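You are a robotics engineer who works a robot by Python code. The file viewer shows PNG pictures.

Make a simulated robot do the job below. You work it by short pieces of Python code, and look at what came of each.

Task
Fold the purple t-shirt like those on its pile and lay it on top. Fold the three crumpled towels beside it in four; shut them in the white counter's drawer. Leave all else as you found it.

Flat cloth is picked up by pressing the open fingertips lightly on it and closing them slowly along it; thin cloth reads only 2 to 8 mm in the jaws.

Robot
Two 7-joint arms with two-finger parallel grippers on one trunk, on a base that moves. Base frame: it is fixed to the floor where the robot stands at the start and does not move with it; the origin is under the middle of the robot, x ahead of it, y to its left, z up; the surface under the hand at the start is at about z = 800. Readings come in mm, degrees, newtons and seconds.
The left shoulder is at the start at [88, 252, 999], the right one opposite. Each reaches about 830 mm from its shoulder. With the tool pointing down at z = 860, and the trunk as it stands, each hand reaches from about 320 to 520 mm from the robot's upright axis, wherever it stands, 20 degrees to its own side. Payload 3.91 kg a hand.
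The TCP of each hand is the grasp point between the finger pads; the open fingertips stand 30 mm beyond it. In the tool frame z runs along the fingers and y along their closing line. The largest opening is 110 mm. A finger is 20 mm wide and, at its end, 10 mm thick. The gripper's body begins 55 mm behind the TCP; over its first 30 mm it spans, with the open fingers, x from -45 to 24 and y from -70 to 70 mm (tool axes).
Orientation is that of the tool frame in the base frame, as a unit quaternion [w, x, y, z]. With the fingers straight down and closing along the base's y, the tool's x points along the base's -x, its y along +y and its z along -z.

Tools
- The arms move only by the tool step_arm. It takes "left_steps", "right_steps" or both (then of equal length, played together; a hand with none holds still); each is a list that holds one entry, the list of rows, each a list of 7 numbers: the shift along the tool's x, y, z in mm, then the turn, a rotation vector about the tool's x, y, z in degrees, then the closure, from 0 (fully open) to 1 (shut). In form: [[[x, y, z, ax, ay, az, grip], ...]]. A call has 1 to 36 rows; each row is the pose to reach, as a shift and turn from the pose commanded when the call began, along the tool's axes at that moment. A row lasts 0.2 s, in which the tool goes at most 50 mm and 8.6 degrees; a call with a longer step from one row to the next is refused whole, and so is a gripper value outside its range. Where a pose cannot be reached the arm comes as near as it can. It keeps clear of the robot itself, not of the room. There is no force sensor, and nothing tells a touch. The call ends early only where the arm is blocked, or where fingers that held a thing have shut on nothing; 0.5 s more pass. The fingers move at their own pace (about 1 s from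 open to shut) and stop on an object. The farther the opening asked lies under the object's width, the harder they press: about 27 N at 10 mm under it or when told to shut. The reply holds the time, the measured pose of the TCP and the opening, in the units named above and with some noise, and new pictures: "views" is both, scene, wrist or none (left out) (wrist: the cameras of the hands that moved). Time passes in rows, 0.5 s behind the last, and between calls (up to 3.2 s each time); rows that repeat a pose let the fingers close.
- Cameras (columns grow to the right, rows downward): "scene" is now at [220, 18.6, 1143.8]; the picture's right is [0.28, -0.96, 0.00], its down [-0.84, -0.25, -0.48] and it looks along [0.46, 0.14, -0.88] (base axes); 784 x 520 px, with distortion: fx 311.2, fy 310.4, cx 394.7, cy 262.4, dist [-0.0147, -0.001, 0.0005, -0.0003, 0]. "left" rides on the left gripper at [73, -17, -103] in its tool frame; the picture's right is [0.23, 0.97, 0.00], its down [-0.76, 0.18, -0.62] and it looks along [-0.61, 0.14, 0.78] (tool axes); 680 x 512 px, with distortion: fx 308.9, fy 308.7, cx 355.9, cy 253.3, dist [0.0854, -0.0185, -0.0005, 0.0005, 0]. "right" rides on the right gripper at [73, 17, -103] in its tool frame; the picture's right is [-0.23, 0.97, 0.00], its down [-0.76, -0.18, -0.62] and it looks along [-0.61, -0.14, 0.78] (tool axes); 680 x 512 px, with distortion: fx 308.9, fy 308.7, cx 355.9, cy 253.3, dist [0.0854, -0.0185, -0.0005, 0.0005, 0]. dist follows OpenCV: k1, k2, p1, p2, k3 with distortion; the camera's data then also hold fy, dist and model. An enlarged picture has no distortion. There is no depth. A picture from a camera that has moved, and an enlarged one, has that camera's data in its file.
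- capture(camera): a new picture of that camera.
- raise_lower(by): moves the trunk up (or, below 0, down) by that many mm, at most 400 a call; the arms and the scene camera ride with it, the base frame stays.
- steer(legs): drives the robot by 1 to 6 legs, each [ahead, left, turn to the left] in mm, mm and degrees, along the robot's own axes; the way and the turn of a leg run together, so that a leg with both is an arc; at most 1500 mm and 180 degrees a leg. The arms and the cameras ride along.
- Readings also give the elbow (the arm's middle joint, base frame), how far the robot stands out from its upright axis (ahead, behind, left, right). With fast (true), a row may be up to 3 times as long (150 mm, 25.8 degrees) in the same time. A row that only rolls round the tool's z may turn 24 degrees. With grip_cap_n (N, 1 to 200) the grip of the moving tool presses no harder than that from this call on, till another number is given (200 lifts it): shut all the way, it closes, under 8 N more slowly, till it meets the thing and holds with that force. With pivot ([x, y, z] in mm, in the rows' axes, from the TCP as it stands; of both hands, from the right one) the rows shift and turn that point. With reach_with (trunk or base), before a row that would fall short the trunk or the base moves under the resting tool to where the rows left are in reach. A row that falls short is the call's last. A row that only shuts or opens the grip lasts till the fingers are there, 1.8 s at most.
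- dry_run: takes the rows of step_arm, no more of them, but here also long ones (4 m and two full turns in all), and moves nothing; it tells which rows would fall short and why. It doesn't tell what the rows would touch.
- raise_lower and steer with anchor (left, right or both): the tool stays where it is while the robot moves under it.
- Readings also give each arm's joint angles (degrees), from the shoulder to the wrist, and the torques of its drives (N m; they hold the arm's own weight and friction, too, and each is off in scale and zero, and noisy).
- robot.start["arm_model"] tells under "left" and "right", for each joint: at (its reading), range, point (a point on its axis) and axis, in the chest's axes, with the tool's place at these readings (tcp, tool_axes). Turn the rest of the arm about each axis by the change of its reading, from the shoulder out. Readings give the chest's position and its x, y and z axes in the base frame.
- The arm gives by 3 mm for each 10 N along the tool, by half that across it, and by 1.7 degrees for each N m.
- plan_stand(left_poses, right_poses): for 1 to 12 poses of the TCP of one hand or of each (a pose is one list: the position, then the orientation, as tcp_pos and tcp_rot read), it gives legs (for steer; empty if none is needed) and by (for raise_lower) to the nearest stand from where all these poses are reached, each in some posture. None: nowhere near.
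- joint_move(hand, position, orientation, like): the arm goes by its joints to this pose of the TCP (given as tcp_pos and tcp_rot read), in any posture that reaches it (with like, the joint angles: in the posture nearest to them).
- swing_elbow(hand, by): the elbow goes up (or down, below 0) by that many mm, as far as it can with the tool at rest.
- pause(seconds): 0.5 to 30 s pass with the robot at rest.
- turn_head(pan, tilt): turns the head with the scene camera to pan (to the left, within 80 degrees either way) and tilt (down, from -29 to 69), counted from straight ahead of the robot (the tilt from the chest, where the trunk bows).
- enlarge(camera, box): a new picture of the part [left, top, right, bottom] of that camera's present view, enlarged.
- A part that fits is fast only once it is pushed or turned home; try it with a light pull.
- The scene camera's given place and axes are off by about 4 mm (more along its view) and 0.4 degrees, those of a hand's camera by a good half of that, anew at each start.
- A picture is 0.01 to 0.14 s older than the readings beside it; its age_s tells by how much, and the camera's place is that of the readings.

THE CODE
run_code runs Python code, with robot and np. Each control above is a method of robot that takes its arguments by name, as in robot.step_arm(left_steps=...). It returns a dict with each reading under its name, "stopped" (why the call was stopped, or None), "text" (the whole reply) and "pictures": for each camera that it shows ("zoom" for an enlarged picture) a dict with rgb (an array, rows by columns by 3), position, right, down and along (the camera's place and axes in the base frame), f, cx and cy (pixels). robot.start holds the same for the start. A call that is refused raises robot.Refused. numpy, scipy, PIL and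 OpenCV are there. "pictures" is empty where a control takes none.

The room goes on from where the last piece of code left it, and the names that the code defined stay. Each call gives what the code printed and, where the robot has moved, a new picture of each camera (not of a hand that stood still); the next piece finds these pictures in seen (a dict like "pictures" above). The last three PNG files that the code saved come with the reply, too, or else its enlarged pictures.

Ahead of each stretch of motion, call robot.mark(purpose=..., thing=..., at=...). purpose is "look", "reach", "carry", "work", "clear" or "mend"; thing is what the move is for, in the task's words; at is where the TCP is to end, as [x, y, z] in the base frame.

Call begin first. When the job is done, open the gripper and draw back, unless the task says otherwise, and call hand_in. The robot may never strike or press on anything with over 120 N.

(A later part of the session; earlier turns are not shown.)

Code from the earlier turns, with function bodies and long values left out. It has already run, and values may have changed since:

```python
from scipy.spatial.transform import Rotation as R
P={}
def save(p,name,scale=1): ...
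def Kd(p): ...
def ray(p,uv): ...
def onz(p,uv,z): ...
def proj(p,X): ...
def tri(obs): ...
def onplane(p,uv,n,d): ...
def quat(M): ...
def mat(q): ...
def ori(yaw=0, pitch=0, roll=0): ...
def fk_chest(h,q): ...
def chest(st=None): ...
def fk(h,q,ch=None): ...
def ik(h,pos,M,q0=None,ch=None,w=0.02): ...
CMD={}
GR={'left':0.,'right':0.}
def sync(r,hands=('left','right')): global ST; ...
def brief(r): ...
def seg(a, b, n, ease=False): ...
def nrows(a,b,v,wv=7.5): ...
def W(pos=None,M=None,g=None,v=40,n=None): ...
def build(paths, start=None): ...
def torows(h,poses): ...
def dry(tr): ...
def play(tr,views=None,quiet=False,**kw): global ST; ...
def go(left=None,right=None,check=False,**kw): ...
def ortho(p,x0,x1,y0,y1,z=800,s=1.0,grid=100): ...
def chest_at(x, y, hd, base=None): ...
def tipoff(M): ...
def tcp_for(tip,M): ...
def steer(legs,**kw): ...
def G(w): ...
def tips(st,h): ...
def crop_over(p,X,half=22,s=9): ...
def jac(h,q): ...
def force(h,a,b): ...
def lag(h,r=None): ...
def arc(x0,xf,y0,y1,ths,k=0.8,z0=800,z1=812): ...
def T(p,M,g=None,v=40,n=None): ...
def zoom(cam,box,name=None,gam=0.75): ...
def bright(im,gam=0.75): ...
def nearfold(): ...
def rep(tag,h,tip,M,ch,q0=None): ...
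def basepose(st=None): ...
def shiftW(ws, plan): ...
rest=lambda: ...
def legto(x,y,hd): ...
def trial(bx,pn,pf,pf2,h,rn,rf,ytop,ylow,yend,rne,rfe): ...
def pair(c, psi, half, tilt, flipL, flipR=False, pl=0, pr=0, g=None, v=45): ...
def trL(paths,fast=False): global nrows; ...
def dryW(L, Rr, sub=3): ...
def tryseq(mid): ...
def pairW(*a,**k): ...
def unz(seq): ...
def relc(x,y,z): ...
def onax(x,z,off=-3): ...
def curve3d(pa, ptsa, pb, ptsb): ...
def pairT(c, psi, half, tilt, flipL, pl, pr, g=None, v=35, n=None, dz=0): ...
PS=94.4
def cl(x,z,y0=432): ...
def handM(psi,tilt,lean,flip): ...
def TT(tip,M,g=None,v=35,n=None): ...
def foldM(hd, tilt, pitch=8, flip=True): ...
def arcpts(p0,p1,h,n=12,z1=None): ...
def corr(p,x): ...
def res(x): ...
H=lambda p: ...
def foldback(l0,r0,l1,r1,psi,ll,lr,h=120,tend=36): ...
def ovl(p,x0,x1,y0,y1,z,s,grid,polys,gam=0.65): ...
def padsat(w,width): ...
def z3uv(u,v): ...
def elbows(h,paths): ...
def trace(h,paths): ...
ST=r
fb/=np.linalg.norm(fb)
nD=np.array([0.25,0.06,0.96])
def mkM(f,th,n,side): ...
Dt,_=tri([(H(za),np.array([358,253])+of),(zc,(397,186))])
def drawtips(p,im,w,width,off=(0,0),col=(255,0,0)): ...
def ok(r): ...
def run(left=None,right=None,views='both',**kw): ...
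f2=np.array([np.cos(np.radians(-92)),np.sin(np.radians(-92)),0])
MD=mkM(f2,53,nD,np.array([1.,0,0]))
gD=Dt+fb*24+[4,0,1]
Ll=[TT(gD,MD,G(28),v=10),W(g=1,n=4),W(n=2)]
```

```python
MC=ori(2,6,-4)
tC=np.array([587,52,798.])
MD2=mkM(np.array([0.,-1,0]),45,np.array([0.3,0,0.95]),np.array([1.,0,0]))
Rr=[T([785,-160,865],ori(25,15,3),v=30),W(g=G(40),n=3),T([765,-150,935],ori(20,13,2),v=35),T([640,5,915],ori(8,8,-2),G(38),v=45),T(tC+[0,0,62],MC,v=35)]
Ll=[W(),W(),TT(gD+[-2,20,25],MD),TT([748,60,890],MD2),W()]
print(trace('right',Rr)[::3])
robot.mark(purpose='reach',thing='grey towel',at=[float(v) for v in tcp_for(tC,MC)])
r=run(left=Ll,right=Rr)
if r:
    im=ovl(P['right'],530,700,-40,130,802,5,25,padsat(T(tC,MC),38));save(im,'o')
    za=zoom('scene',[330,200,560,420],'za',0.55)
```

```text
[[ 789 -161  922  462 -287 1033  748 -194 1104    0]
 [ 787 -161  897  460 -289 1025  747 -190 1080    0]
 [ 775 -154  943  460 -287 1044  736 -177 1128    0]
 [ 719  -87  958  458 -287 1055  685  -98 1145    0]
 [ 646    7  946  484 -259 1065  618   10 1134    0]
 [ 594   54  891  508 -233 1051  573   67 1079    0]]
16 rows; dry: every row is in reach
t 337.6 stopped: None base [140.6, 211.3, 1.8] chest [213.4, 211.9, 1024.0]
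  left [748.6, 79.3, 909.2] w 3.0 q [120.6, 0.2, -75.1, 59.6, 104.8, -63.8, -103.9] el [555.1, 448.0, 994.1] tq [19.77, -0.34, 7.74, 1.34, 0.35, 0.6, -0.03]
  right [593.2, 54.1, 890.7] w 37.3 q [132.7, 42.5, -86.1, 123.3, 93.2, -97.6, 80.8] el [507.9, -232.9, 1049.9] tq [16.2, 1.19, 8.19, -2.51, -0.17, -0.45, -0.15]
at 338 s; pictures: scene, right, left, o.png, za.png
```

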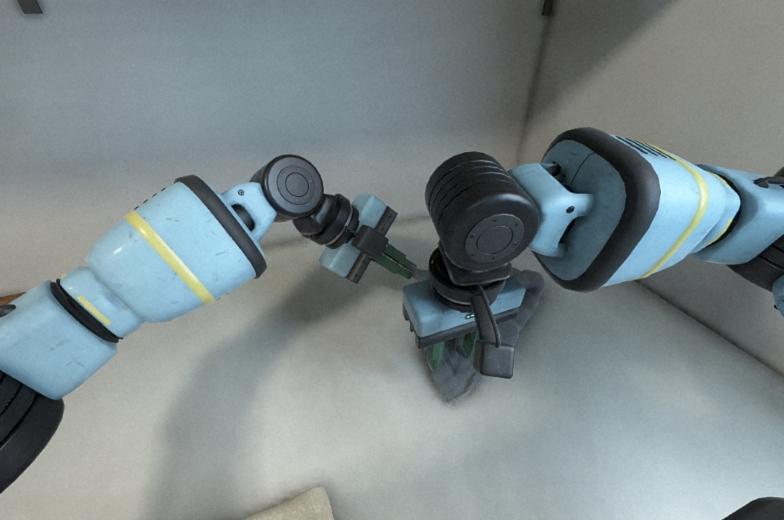

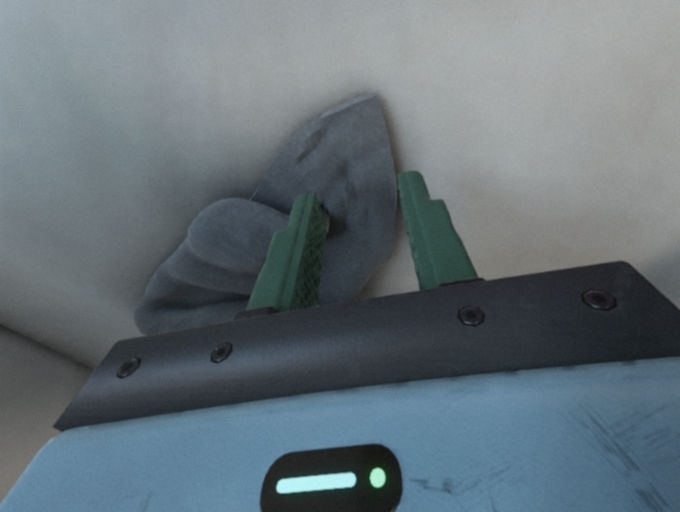

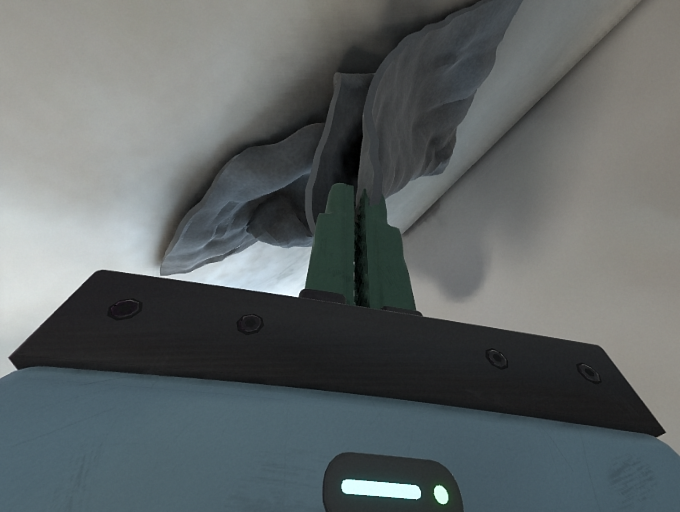

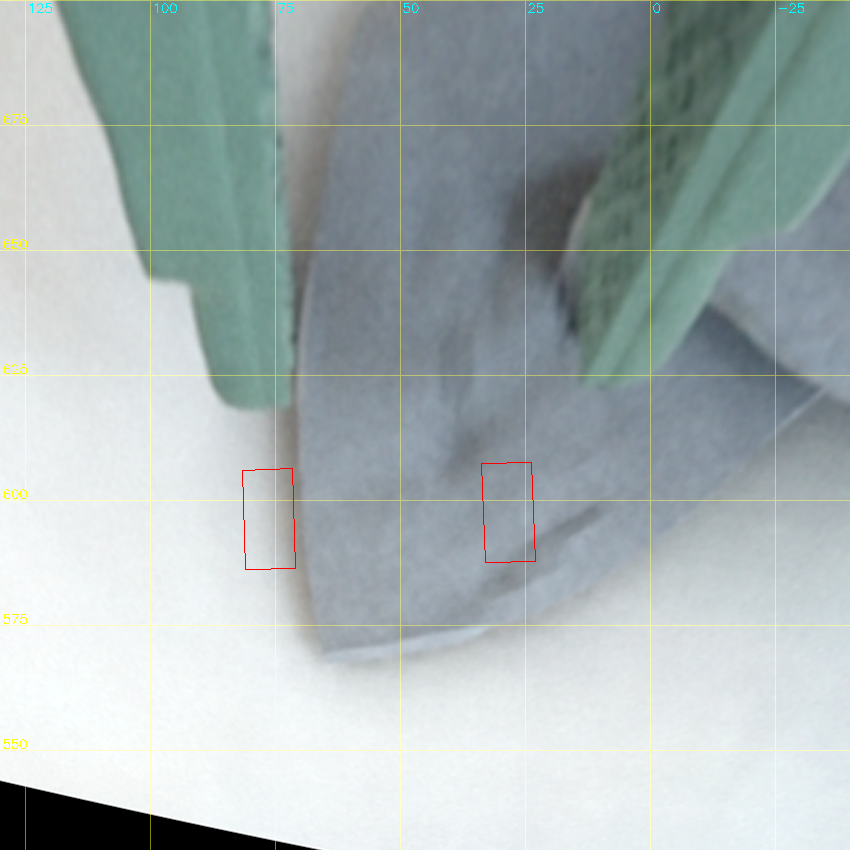

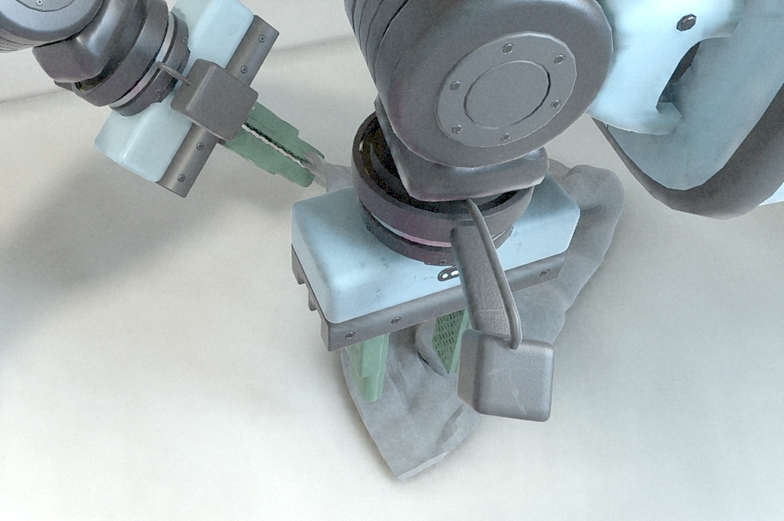

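```python
MC=ori(5,5,-4)
tC=np.array([576,57,797.5])
Rr=[T(tC+[0,0,18],MC,v=30),T(tC,MC,v=12),W(g=1,n=6),W(n=2)]
r=run(right=Rr);print(lag('right'))
zc=zoom('right',[230,80,490,280],'zc',0.6)
za=zoom('scene',[400,340,510,420],'za',0.55)
```

```text
12 rows; dry: every row is in reach
t 341.9 stopped: None base [140.6, 211.3, 1.8] chest [213.2, 212.1, 1023.1]
  left [748.2, 79.4, 909.4] w 3.0 q [120.7, 0.2, -75.1, 59.6, 104.8, -63.9, -103.8] el [555.1, 448.0, 994.1] tq [20.43, -0.43, 8.41, 1.03, 0.33, 0.57, 0.02]
  right [583.2, 59.9, 831.9] w 4.1 q [127.5, 42.2, -91.0, 125.7, 86.2, -92.7, 80.2] el [511.0, -231.9, 1022.0] tq [13.53, 0.98, 5.87, -1.09, -0.07, -0.06, 0.0]
(array([0.1, 0.2, 3.7]), array([-0.1,  0. ,  0.2]))
at 342 s; pictures: scene, right, zc.png, za.png
```

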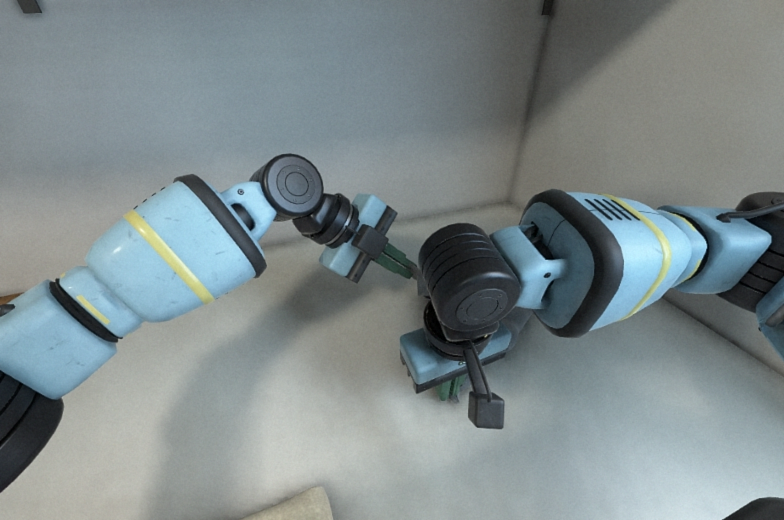

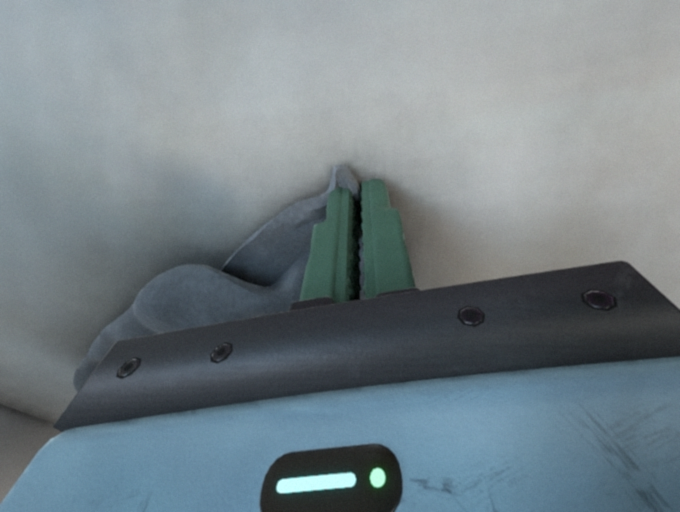

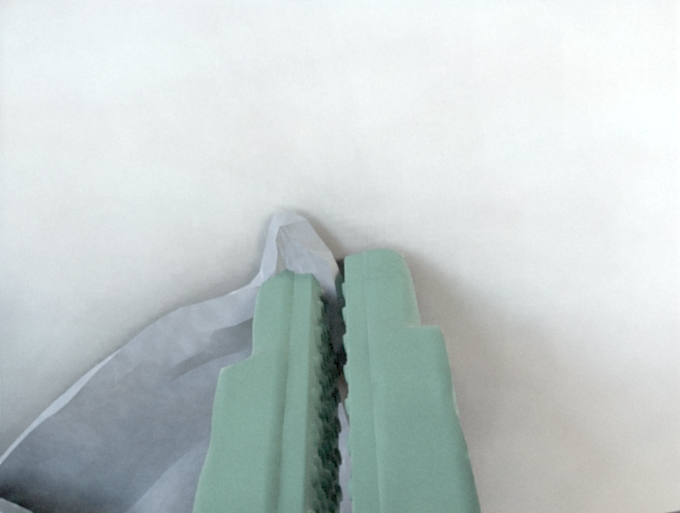

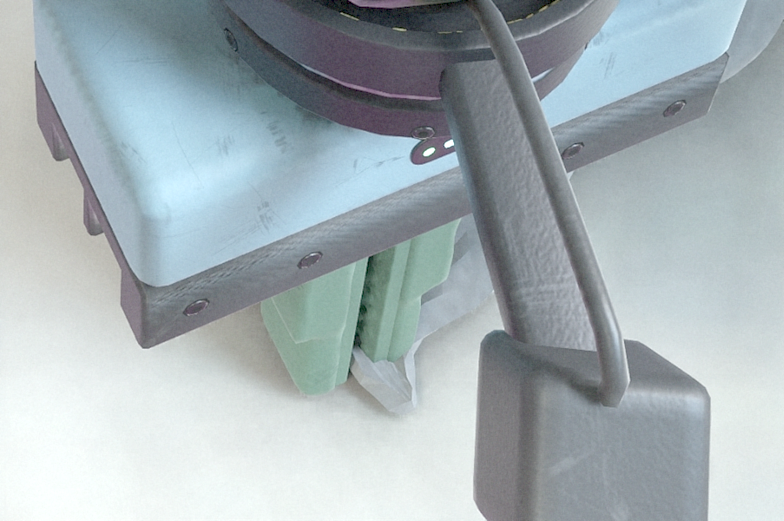

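```python
def midM(A,B,s): return (R.from_matrix(A)*R.from_rotvec(s*R.from_matrix(A.T@B).as_rotvec())).as_matrix()
wl,wr=pairT([615,150,1115],PS,192,14,True,-30,12)
ML0,MR0=CMD['left'][1],CMD['right'][1]
print(np.degrees(R.from_matrix(ML0.T@wl['M']).magnitude()),np.degrees(R.from_matrix(MR0.T@wr['M']).magnitude()))
Ll=[TT([735,110,930],midM(ML0,wl['M'],.2),v=30),TT([680,240,1030],midM(ML0,wl['M'],.6),v=40),wl]
Rr=[TT([590,45,865],midM(MR0,wr['M'],.15),v=30),TT([615,0,1000],midM(MR0,wr['M'],.6),v=40),wr]
print(trace('left',Ll)[::2]);print(trace('right',Rr)[::2]);go(left=Ll,right=Rr,check=True)
```

```text
63.92944704984132 91.48008563423687
[[ 743   96  923  555  471 1001  738  230 1059    0]
 [ 733  129  950  552  509 1018  720  259 1088    0]
 [ 710  180  991  539  562 1044  687  305 1132    0]
 [ 686  231 1031  519  606 1070  655  350 1177    0]
 [ 659  277 1069  494  640 1094  620  387 1219    0]
 [ 626  316 1104  467  666 1116  582  417 1258    0]
 [ 593  355 1139  439  686 1136  546  447 1298    0]]
[[ 584   55  850  506 -238 1031  563   66 1038    0]
 [ 586   46  893  496 -247 1051  560   53 1081    0]
 [ 594   30  938  481 -262 1066  560   31 1124    0]
 [ 601   14  982  467 -273 1078  561    6 1168    0]
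 [ 609   -2 1027  457 -280 1087  565  -19 1211    0]
 [ 615  -21 1073  450 -283 1096  570  -48 1256    0]
 [ 621  -39 1119  448 -280 1107  577  -76 1300    0]]
14 rows; dry: every row is in reach
at 342 s; pictures: scene
```

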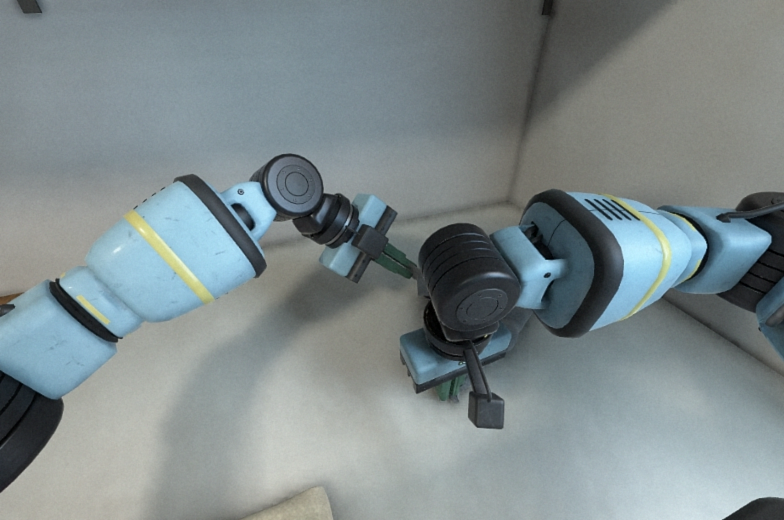

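```python
wl,wr=pairT([615,150,1115],PS,172,14,True,-30,12)
Ll[-1]=wl;Rr[-1]=wr
robot.mark(purpose='work',thing='grey towel',at=[float(v) for v in wr['pos']])
r=run(left=Ll,right=Rr)
za=zoom('scene',[130,20,650,440],'za',0.6)
```

```text
14 rows; dry: every row is in reach
t 345.2 stopped: None base [140.6, 211.3, 1.8] chest [213.7, 212.1, 1022.7]
  left [595.7, 333.6, 1139.7] w 3.0 q [152.9, 41.4, -72.0, 104.6, 117.6, -85.5, -17.4] el [448.2, 670.9, 1143.9] tq [12.92, -1.93, 7.19, -3.69, -0.13, 0.57, 0.0]
  right [621.9, -28.1, 1141.6] w 4.0 q [148.4, 49.6, -63.5, 98.8, 111.0, -111.3, -34.3] el [457.9, -268.0, 1116.9] tq [15.88, -1.16, 6.5, -3.37, -0.3, -0.3, -0.11]
at 345 s; pictures: scene, right, left, za.png
```

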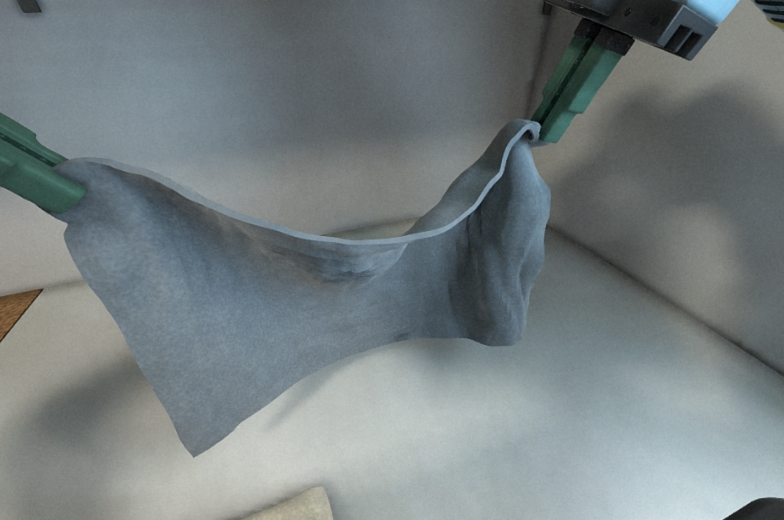

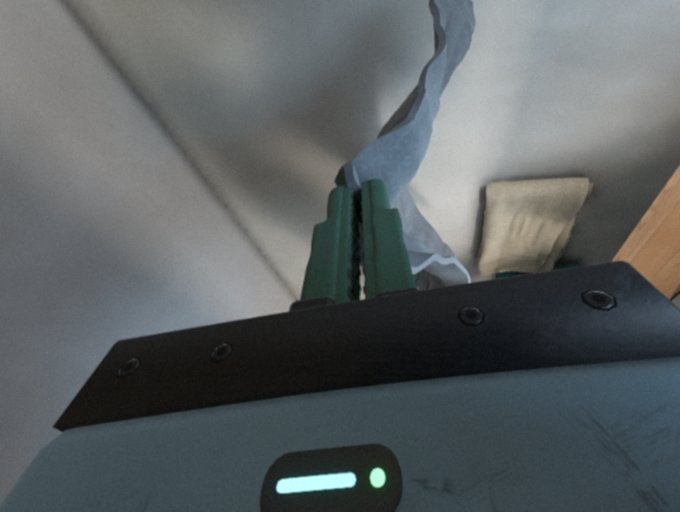

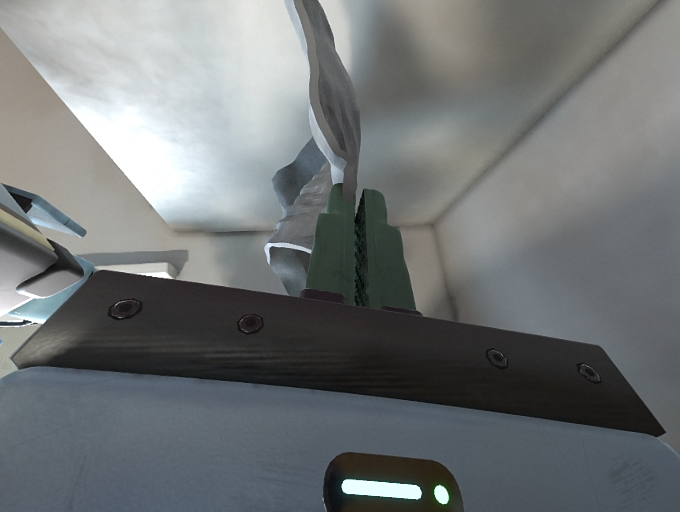

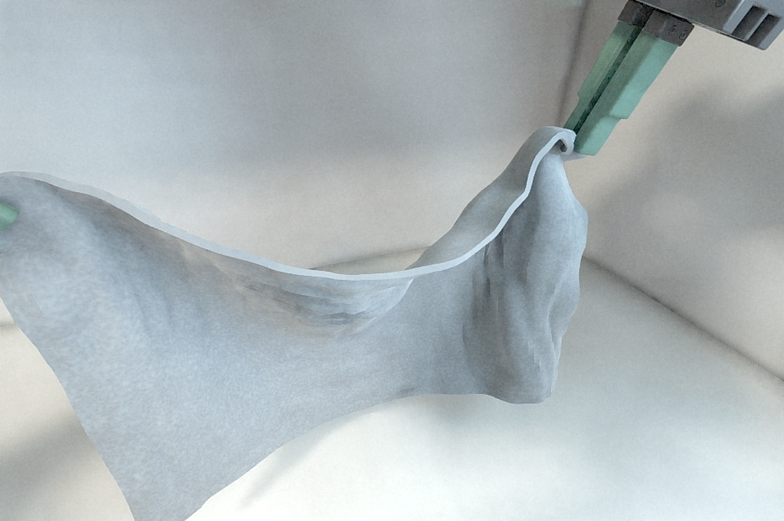

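```python
ps=H(P['scene'])
nrm_=np.array([np.cos(np.radians(4.4)),np.sin(np.radians(4.4)),0]);d0=nrm_@np.array([615,150,0])
uv=[(70,160),(100,160),(150,176),(200,200),(250,221),(300,236),(350,242),(400,241),(440,231),(475,207),(500,172),(515,140),(530,124)]
for dd in (0,-20):
    X=np.array([onplane(ps,q,nrm_,d0+dd)[0] for q in uv]);print(X[[0,6,-1]],np.linalg.norm(np.diff(X,axis=0),axis=1).sum())
for q in [(194,457),(300,380),(400,340),(490,346),(520,342)]: print(q,onplane(ps,q,nrm_,d0)[0])
zb=zoom('scene',[480,90,590,170],'zb',0.55)
zc=zoom('right',[280,100,440,230],'zc',0.6)
zd=zoom('scene',[20,130,140,240],'zd',0.55)
```

```text
[[ 602.5  312.4 1134.1]
 [ 614.2  160.4 1043.9]
 [ 626.9   -4.9 1125. ]] 391.6395090891009
[[ 583.3  301.1 1138.6]
 [ 594.   162.6 1056.4]
 [ 605.6   12.  1130.3]] 356.851457257286
(194, 457) [598.4 366.3 802.9]
(300, 380) [608.6 232.8 881.4]
(400, 340) [617.7 115.  897.5]
(490, 346) [628.3 -23.2 824.6]
(520, 342) [632.7 -80.  808.4]
at 349 s; pictures: zb.png, zc.png, zd.png
```

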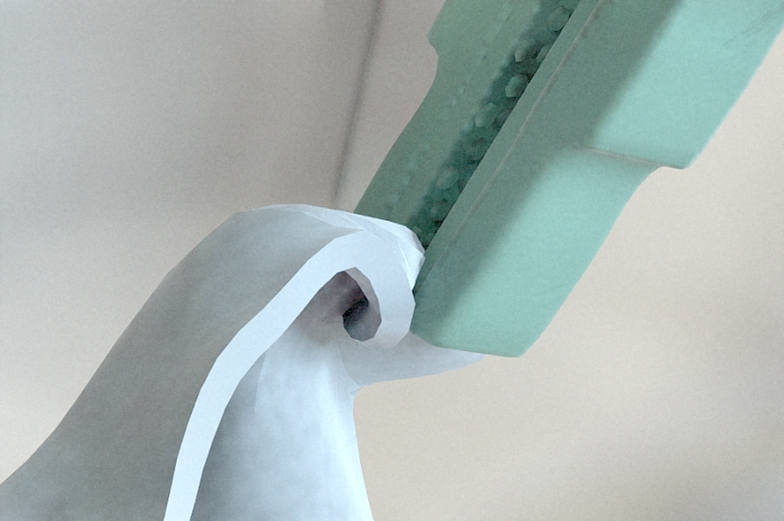

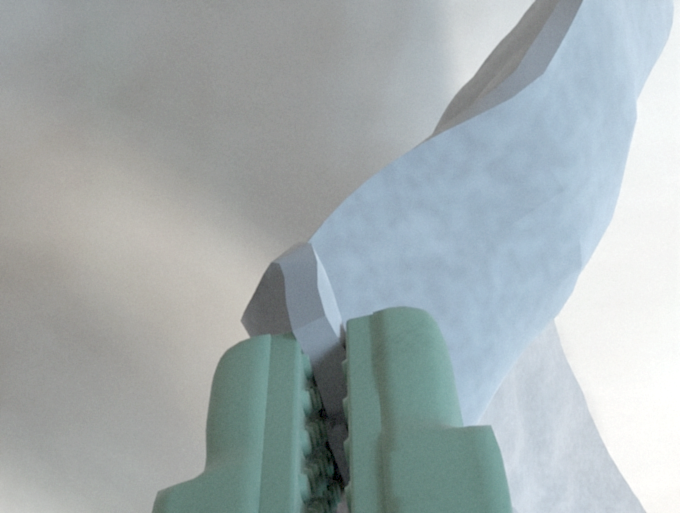

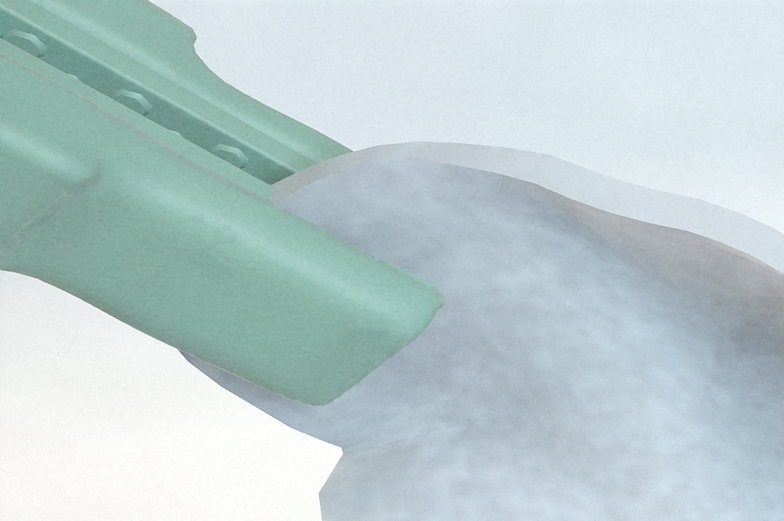

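```python
wl,wr=pairT([615,150,1118],PS,195,14,True,-30,12,v=10)
r=run(left=[wl],right=[wr])
za=zoom('scene',[100,20,680,480],'za',0.6)
```

```text
3 rows; dry: every row is in reach
t 350.1 stopped: None base [140.6, 211.3, 1.8] chest [213.7, 212.0, 1023.7]
  left [594.7, 357.3, 1142.6] w 3.0 q [153.4, 44.8, -72.3, 104.8, 119.2, -86.5, -20.2] el [436.0, 685.8, 1141.8] tq [12.76, -2.41, 7.09, -3.42, -0.17, 0.53, 0.05]
  right [624.3, -51.8, 1144.6] w 4.0 q [149.1, 51.8, -64.3, 97.3, 111.0, -112.5, -38.0] el [448.2, -278.0, 1116.1] tq [15.57, -2.43, 6.66, -2.68, -0.27, -0.23, -0.12]
at 350 s; pictures: scene, right, left, za.png
```

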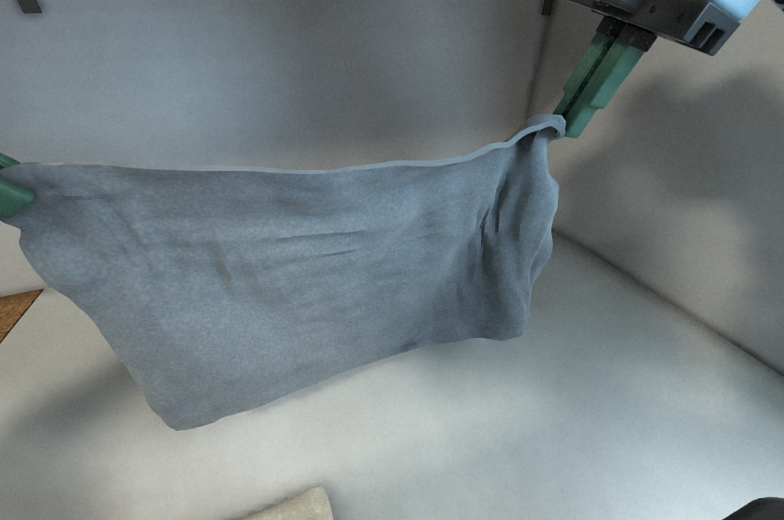

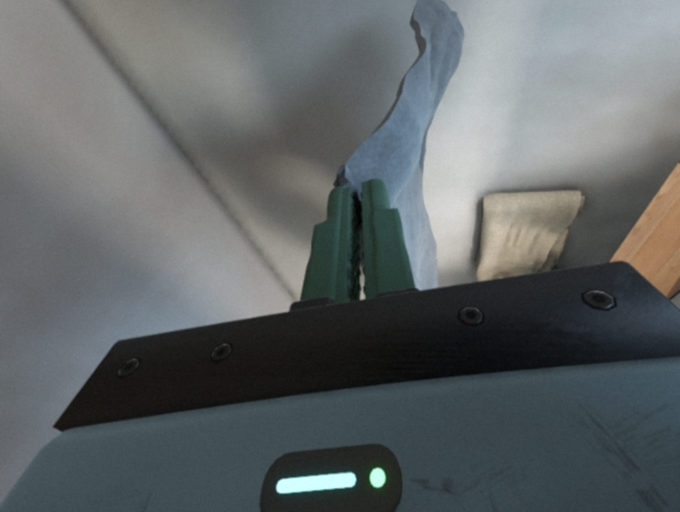

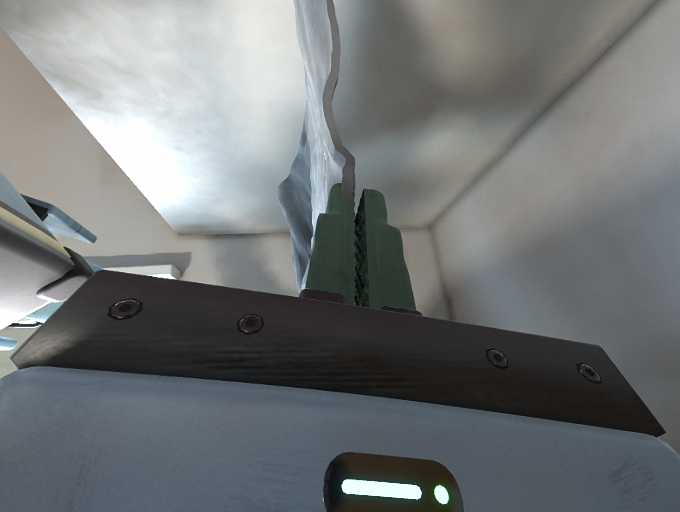

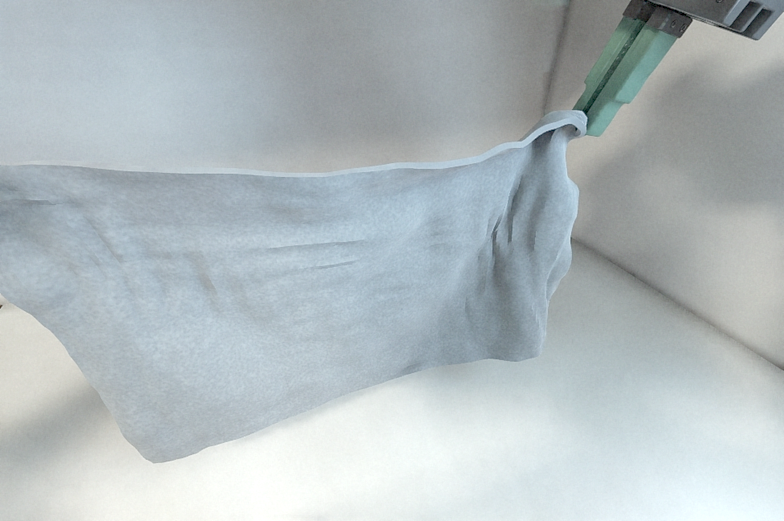

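```python
ps=H(P['scene'])
for q in [(176,430),(250,410),(330,378),(410,348),(470,338),(505,340),(524,335)]: print(q,onplane(ps,q,nrm_,d0)[0],onplane(ps,q,nrm_,d0-15)[0])
print(curve3d(ps,[(505,340),(522,335),(527,310),(535,280),(550,240),(558,200)],P['right'],[(345,170),(385,125),(400,90),(420,45),(412,15),(420,0),(445,2),(462,25)]))
def lay_wp(x,z,tilt,half=195,v=35,n=None,g=None,y0=150,pl=-30,pr=12):
    return pairT([x,y0+(x-615)*np.tan(np.radians(4.4)),z],PS,half,tilt,True,pl,pr,g=g,v=v,n=n)
wps=[lay_wp(572,1095,12,v=25),lay_wp(575,1066,12,v=20),lay_wp(635,1060,14,v=30),lay_wp(700,1005,17,v=35),lay_wp(770,938,20,v=35),lay_wp(822,888,20,v=30)]
Ll=[w[0] for w in wps];Rr=[w[1] for w in wps]
print(trace('left',Ll)[::2]);print(trace('right',Rr)[::2]);go(left=Ll,right=Rr,check=True)
```

```text
(176, 430) [598.7 361.8 863.4] [584.6 350.1 884.9]
(250, 410) [604.1 291.4 857.5] [589.6 284.3 879.3]
(330, 378) [611.  201.4 869.1] [596.1 200.3 890.2]
(410, 348) [618.7 101.8 877.8] [603.2 107.4 898.3]
(470, 338) [625.4  14.7 859. ] [609.5  26.  880.8]
(505, 340) [630.3 -48.7 827.5] [614.1 -33.2 851.3]
(524, 335) [633.  -83.6 823.7] [616.6 -65.7 847.8]
[[ 6.2380e+02 -4.2500e+01  8.3700e+02  8.0000e-01]
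 [ 6.0510e+02 -5.0000e+01  8.6570e+02  9.0000e-01]
 [ 6.1940e+02 -5.9500e+01  8.9550e+02  4.0000e-01]
 [ 6.1350e+02 -5.0400e+01  9.5310e+02  4.0000e-01]
 [ 6.1680e+02 -5.6700e+01  1.0055e+03  1.6000e+00]
 [ 6.2110e+02 -5.4700e+01  1.0512e+03  9.0000e-01]]
[[ 572  356 1130  428  696 1136  528  448 1291    0]
 [ 552  355 1104  421  707 1126  511  447 1265    0]
 [ 584  357 1087  429  706 1115  539  449 1247    0]
 [ 634  361 1065  443  698 1102  585  453 1224    0]
 [ 677  364 1028  454  694 1084  622  455 1186    0]
 [ 723  368  983  468  685 1062  662  458 1139    0]
 [ 763  371  944  481  673 1043  700  461 1099    0]
 [ 798  374  911  495  656 1027  734  464 1065    0]]
[[ 603  -52 1133  438 -289 1110  564  -95 1314    0]
 [ 583  -54 1107  425 -303 1096  548  -96 1289    0]
 [ 614  -51 1090  434 -299 1088  576  -94 1271    0]
 [ 665  -48 1068  452 -287 1080  620  -91 1248    0]
 [ 707  -44 1031  464 -281 1064  656  -88 1209    0]
 [ 753  -41  986  478 -270 1046  696  -85 1162    0]
 [ 793  -38  947  494 -254 1031  733  -82 1122    0]
 [ 828  -35  914  510 -234 1018  768  -79 1088    0]]
15 rows; dry: every row is in reach
at 352 s; pictures: scene
```

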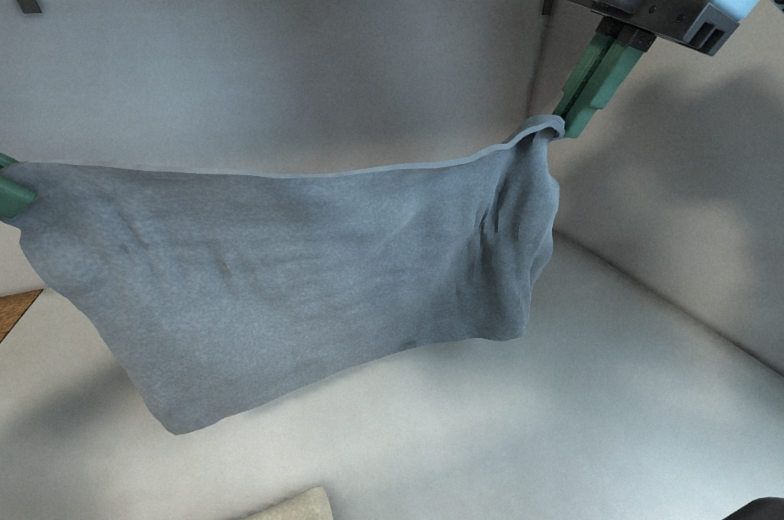

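```python
Y0=165
wps=[lay_wp(578,1085,12,v=25,y0=Y0),lay_wp(578,1048,12,v=20,y0=Y0),lay_wp(635,1043,14,v=30,y0=Y0),lay_wp(700,988,17,v=35,y0=Y0),lay_wp(770,926,20,v=35,y0=Y0),lay_wp(822,886,20,v=30,y0=Y0)]
Ll=[w[0] for w in wps];Rr=[w[1] for w in wps]
print(trace('right',Rr)[:,4].min())
robot.mark(purpose='work',thing='grey towel',at=[float(v) for v in Rr[-1]['pos']])
r=run(left=Ll,right=Rr)
za=zoom('scene',[100,150,620,480],'za',0.6)
save(bright(ortho(H(P['scene']),480,950,-180,480,z=803,s=1.6,grid=50),0.65),'o')
```

```text
-305
16 rows; dry: every row is in reach
t 355.8 stopped: None base [140.6, 211.3, 1.8] chest [213.1, 212.0, 1024.4]
  left [797.9, 388.4, 908.7] w 3.0 q [126.6, 39.5, -83.7, 83.7, 98.7, -63.2, -49.9] el [491.1, 662.1, 1024.0] tq [19.14, 0.16, 9.46, -0.27, -0.09, 0.79, 0.03]
  right [828.5, -19.7, 910.6] w 4.0 q [124.1, 40.8, -75.4, 77.6, 85.8, -80.4, -58.4] el [514.9, -226.1, 1016.2] tq [21.42, 2.21, 8.57, -0.47, -0.37, -0.03, -0.04]
at 356 s; pictures: scene, right, left, za.png, o.png
```

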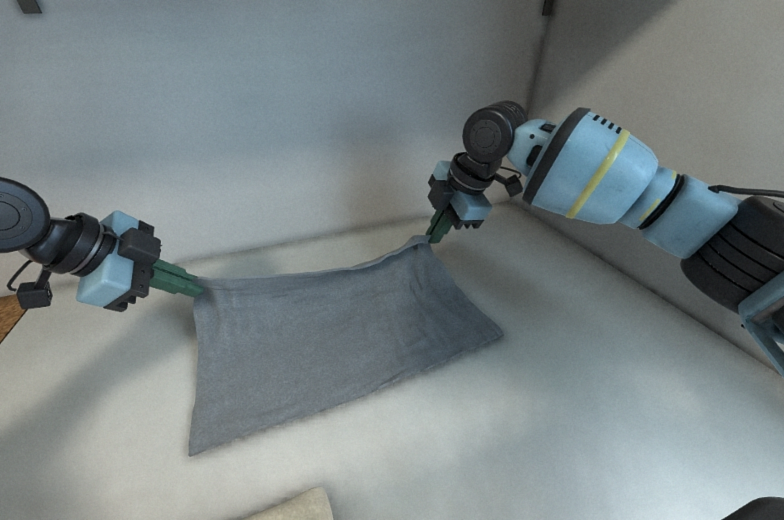

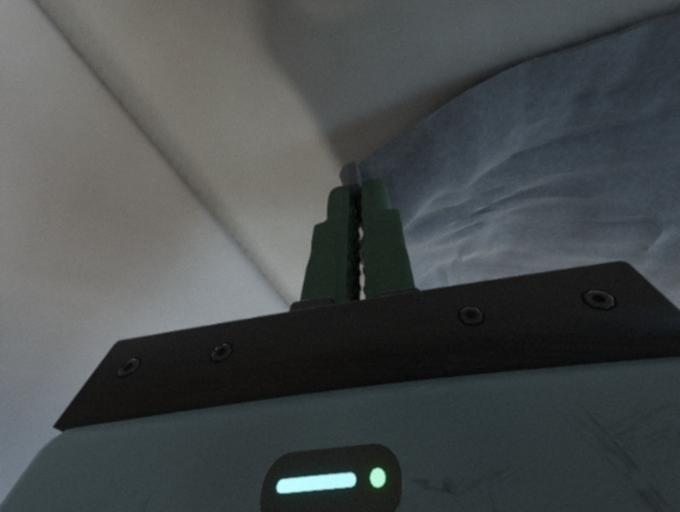

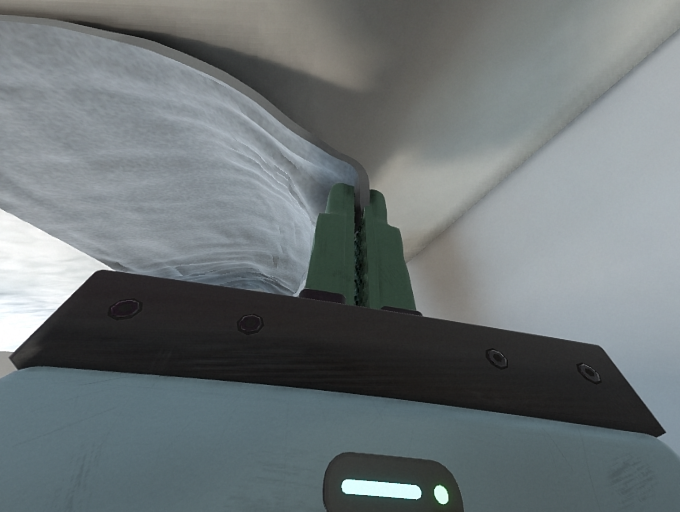

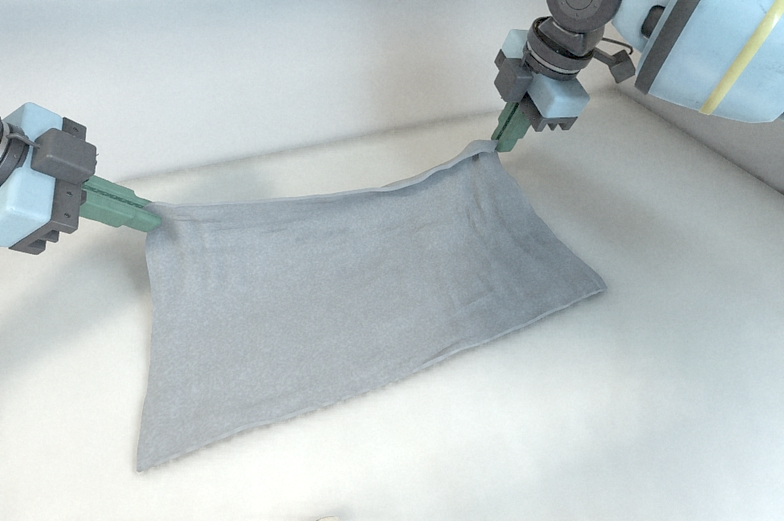

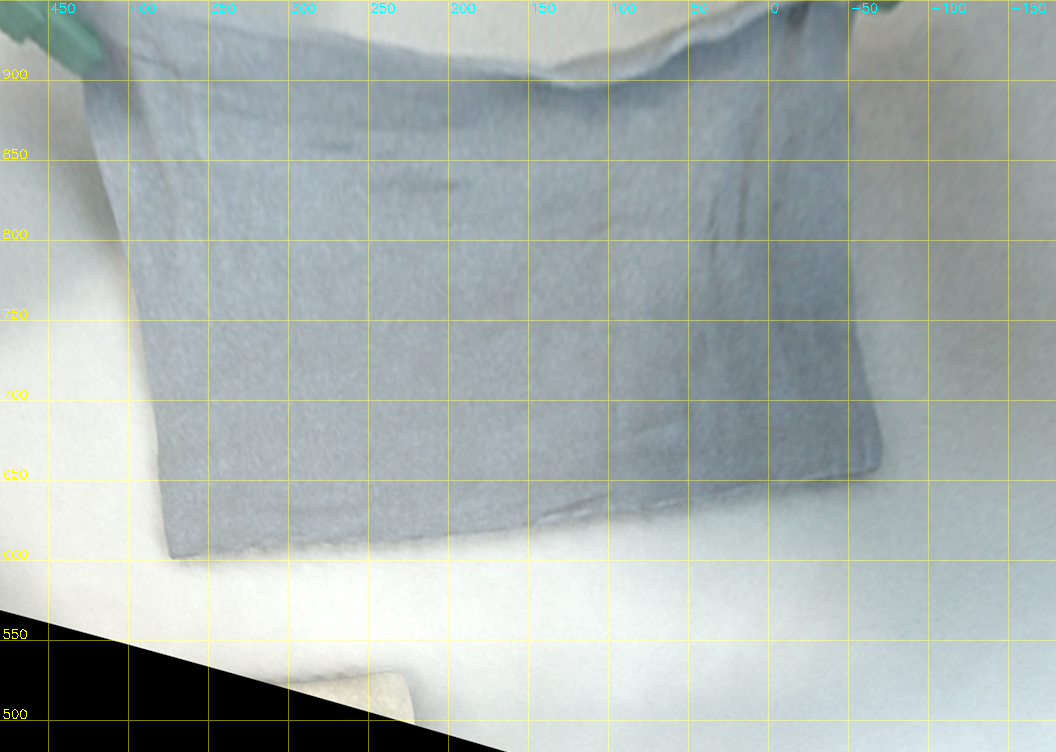

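```python
PSg=96.9;ug=np.array([np.cos(np.radians(PSg)),np.sin(np.radians(PSg)),0]);ng=np.array([ug[1],-ug[0],0])
E0=np.array([626.,152,0])
def fw(d,z,tilt,half=200,v=30,n=None,g=None,pl=-30,pr=12,psi=PSg,s=3):
    return pairT(E0+ng*d+ug*s+[0,0,z],psi,half,tilt,True,pl,pr,g=g,v=v,n=n)
wps=[fw(163,906,22,197,psi=95.3),fw(118,908,25,198,psi=96.2),fw(76,892,29,199),fw(44,860,33,200),fw(27,830,35,201,v=22),fw(23,818,35,201,v=15)]
Ll=[w[0] for w in wps];Rr=[w[1] for w in wps]
print(trace('right',Rr)[[0,-1]],trace('left',Ll)[[0,-1]])
for h,w in(('l',Ll[-1]),('r',Rr[-1])):
    print(h,min((w['pos']+w['M']@np.array([x,y,-55]))[2] for x in(-45,24) for y in(-70,70)),(w['pos']+w['M']@np.array([73,0,-103])).round(),np.array(padsat(w,18))[:,:,2].min())
go(left=Ll,right=Rr,check=True)
```

```text
[[ 812  -24  922  504 -241 1019  749  -69 1095    0]
 [ 658  -49  840  368 -346  988  557 -101  993    0]] [[ 778  386  919  480  675 1028  712  476 1072    0]
 [ 609  370  838  403  744  986  504  452  973    0]]
l 826.9005627570053 [565. 480. 881.] 801.5874745280527
r 840.266061938738 [ 620. -148.  911.] 803.7964316301657
11 rows; dry: every row is in reach
at 356 s; pictures: scene
```

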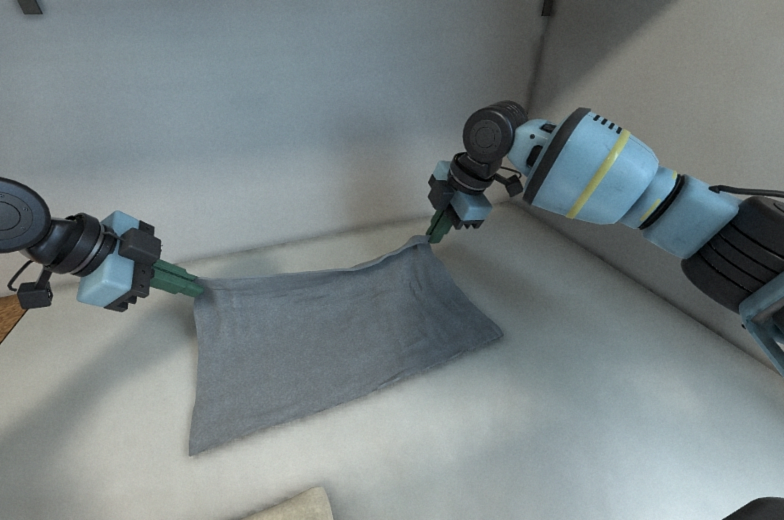

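```python
for by in (0,50,80):
  ch=chest_at(140.6,211.3+by,1.8)
  for tilt,pl,pr in [(35,-30,12),(28,-22,4),(26,-22,0)]:
    a,b=fw(23,818,tilt,201,pl=pl,pr=pr);out=[]
    for h,w in(('left',a),('right',b)):
        q,e,an=ik(h,w['pos'],w['M'],ch=ch);out.append(fk(h,q,ch)[2][3].round())
        cs=np.array([w['pos']+w['M']@np.array([x,y,-55]) for x in(-45,24) for y in(-70,70)]);out.append(cs[cs[:,2].argmin()].round())
    print(by,tilt,pl,pr,out)
print([ (k,ST[k]) for k in ST if 'stand' in k])
```

```text
0 35 -30 12 [array([399., 743., 961.]), array([526., 408., 827.]), array([ 368., -346.,  989.]), array([577., -94., 840.])]
0 28 -22 4 [array([432., 722., 983.]), array([525., 399., 845.]), array([ 405., -327.,  990.]), array([577., -83., 857.])]
0 26 -22 0 [array([433., 722., 987.]), array([526., 399., 848.]), array([ 421., -318.,  991.]), array([569.,  -9., 862.])]
50 35 -30 12 [array([444., 754., 942.]), array([526., 408., 827.]), array([ 330., -310., 1000.]), array([577., -94., 840.])]
50 28 -22 4 [array([473., 731., 976.]), array([525., 399., 845.]), array([ 366., -298.,  998.]), array([577., -83., 857.])]
50 26 -22 0 [array([473., 731., 981.]), array([526., 399., 848.]), array([ 381., -291.,  997.]), array([569.,  -9., 862.])]
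80 35 -30 12 [array([467., 757., 934.]), array([526., 408., 827.]), array([ 309., -286., 1005.]), array([577., -94., 840.])]
80 28 -22 4 [array([494., 734., 973.]), array([525., 399., 845.]), array([ 344., -276., 1002.]), array([577., -83., 857.])]
80 26 -22 0 [array([494., 734., 979.]), array([526., 399., 848.]), array([ 359., -270., 1001.]), array([569.,  -9., 862.])]
[('stands out', [720.0, 320.0, 510.0, 520.0])]
at 356 s; pictures: none, as the robot has not moved
```

```python
robot.mark(purpose='work',thing='grey towel',at=[660,-45,842])
r=steer([[0,55,0]],anchor='both')
print(r['text'][:300])
wps=[fw(163,906,21,197,psi=95.3,pl=-28,pr=10),fw(118,908,23,198,psi=96.2,pl=-26,pr=8),fw(76,892,25,199,pl=-24,pr=6),fw(44,860,27,200,pl=-22,pr=4),fw(27,830,28,201,v=22,pl=-22,pr=4),fw(23,818,28,201,v=15,pl=-22,pr=4)]
Ll=[w[0] for w in wps];Rr=[w[1] for w in wps]
print(trace('right',Rr)[[0,-1]],trace('left',Ll)[[0,-1]]);go(left=Ll,right=Rr,check=True)
P['scene']=r['pictures']['scene']
save(bright(ortho(H(P['scene']),480,950,-180,480,z=803,s=1.6,grid=50),0.65),'o')
```

```text
t 357.9 stopped: None base [143.1, 266.9, 1.9] chest [211.6, 266.1, 1024.6]
  left [797.8, 387.4, 909.1] w 3.0 q [126.8, 33.0, -83.8, 82.9, 95.1, -62.4, -43.6] el [510.1, 684.0, 1025.2] tq [19.49, 0.53, 9.58, -0.37, -0.11, 0.63, 0.0]
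  right [827.9, -21.1, 911.4] w 4.0 q [123.1, 45.5, -73.4, 75.4, 87.1, -81.4, -65.4] el [497.1, -194.1, 1013.1] tq [20.61, 2.06, 8.98, -0.2, -0.12, -0.03, -0.16]
clock: 357.9
left_tcp_pos: [797.8, 387.4, 909.1]
left_tcp_rot: [0.298, 0.679, 0.669, -0.052]
left_width: 3.0
left_joint angles: [126.8, 33.0, -83.8, 82.9, 95.1, -62.4, -43.6]
left_joint torques: [19.49, 0.53, 9.58, -0.37, -0.11, 0.63, 0.0]
left_elbow: [510.1, 684.0, 1025.2]
right_tcp_pos: [827.9, -2
[[ 812  -24  922  487 -206 1016  750  -66 1096    0]
 [ 660  -45  843  362 -294  996  573  -69 1010    0]] [[ 779  385  919  503  694 1033  713  472 1075    0]
 [ 611  366  841  477  732 1012  520  427  997    0]]
11 rows; dry: every row is in reach
at 358 s; pictures: scene, o.png
```

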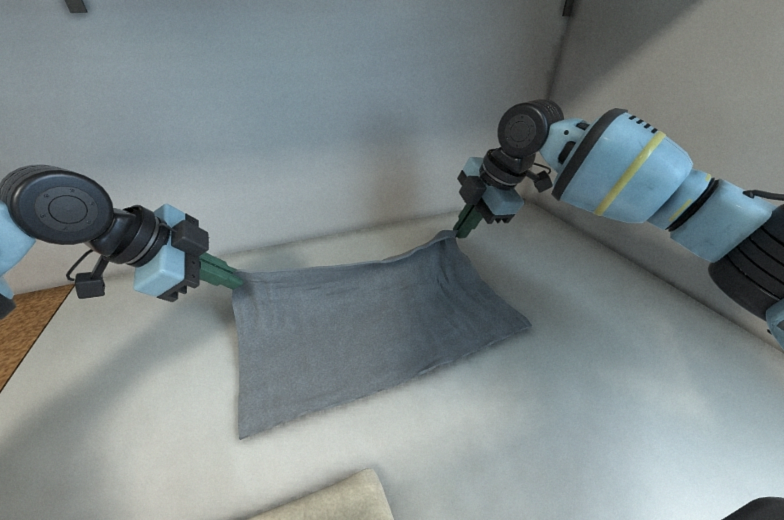

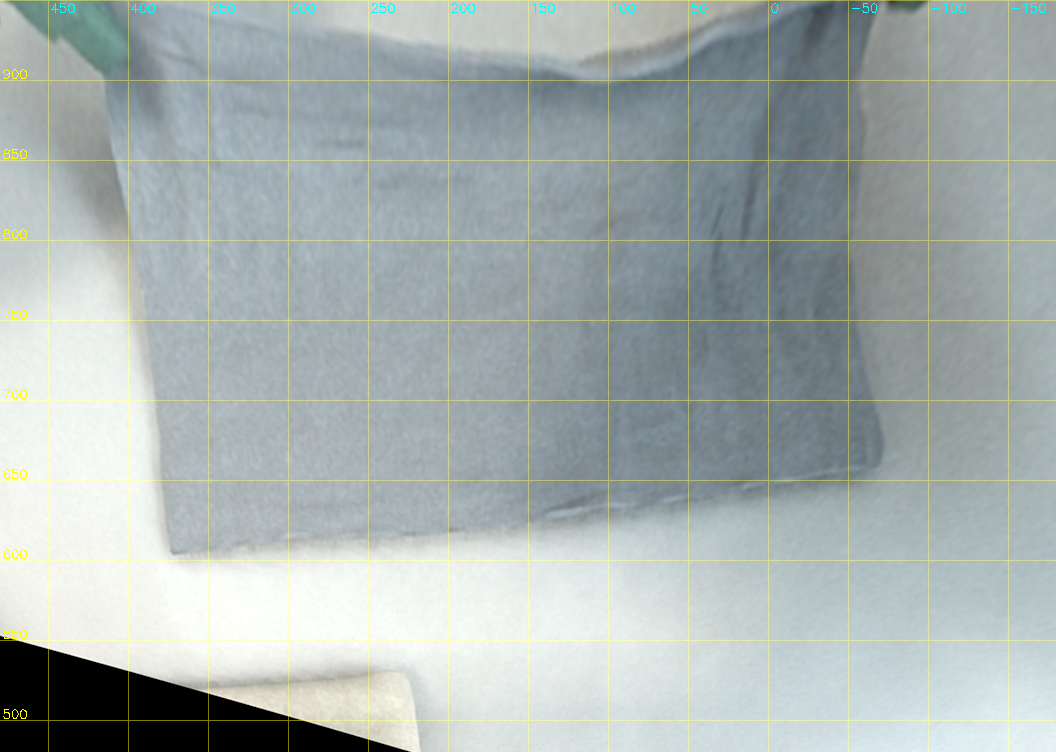

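```python
E0=np.array([628.,151,0])
wps=[fw(163,906,21,197,psi=95.3,pl=-28,pr=10),fw(118,908,23,198,psi=96.2,pl=-26,pr=8),fw(76,892,25,199,pl=-24,pr=6),fw(44,860,27,200,pl=-22,pr=4),fw(27,830,28,201,v=22,pl=-22,pr=4),fw(23,819,28,201,v=15,pl=-22,pr=4)]
Ll=[w[0] for w in wps];Rr=[w[1] for w in wps]
r=run(left=Ll,right=Rr)
za=zoom('scene',[150,200,620,500],'za',0.6)
save(bright(ortho(H(P['scene']),520,860,-150,450,z=808,s=1.8,grid=50),0.65),'o')
```

```text
11 rows; dry: every row is in reach
t 360.6 stopped: None base [143.2, 267.1, 1.9] chest [211.8, 266.8, 1024.4]
  left [612.7, 366.2, 841.1] w 3.0 q [126.2, 42.9, -94.6, 131.8, 58.5, -66.8, 5.4] el [477.2, 732.1, 1015.9] tq [14.45, 0.38, 8.32, -0.43, -0.46, 0.38, -0.1]
  right [661.5, -45.5, 843.4] w 4.0 q [111.2, 74.3, -74.8, 124.9, 71.0, -71.1, -43.7] el [363.1, -293.0, 992.1] tq [13.25, 4.97, 8.62, -1.33, -0.45, -0.24, -0.15]
at 361 s; pictures: scene, right, left, za.png, o.png
```

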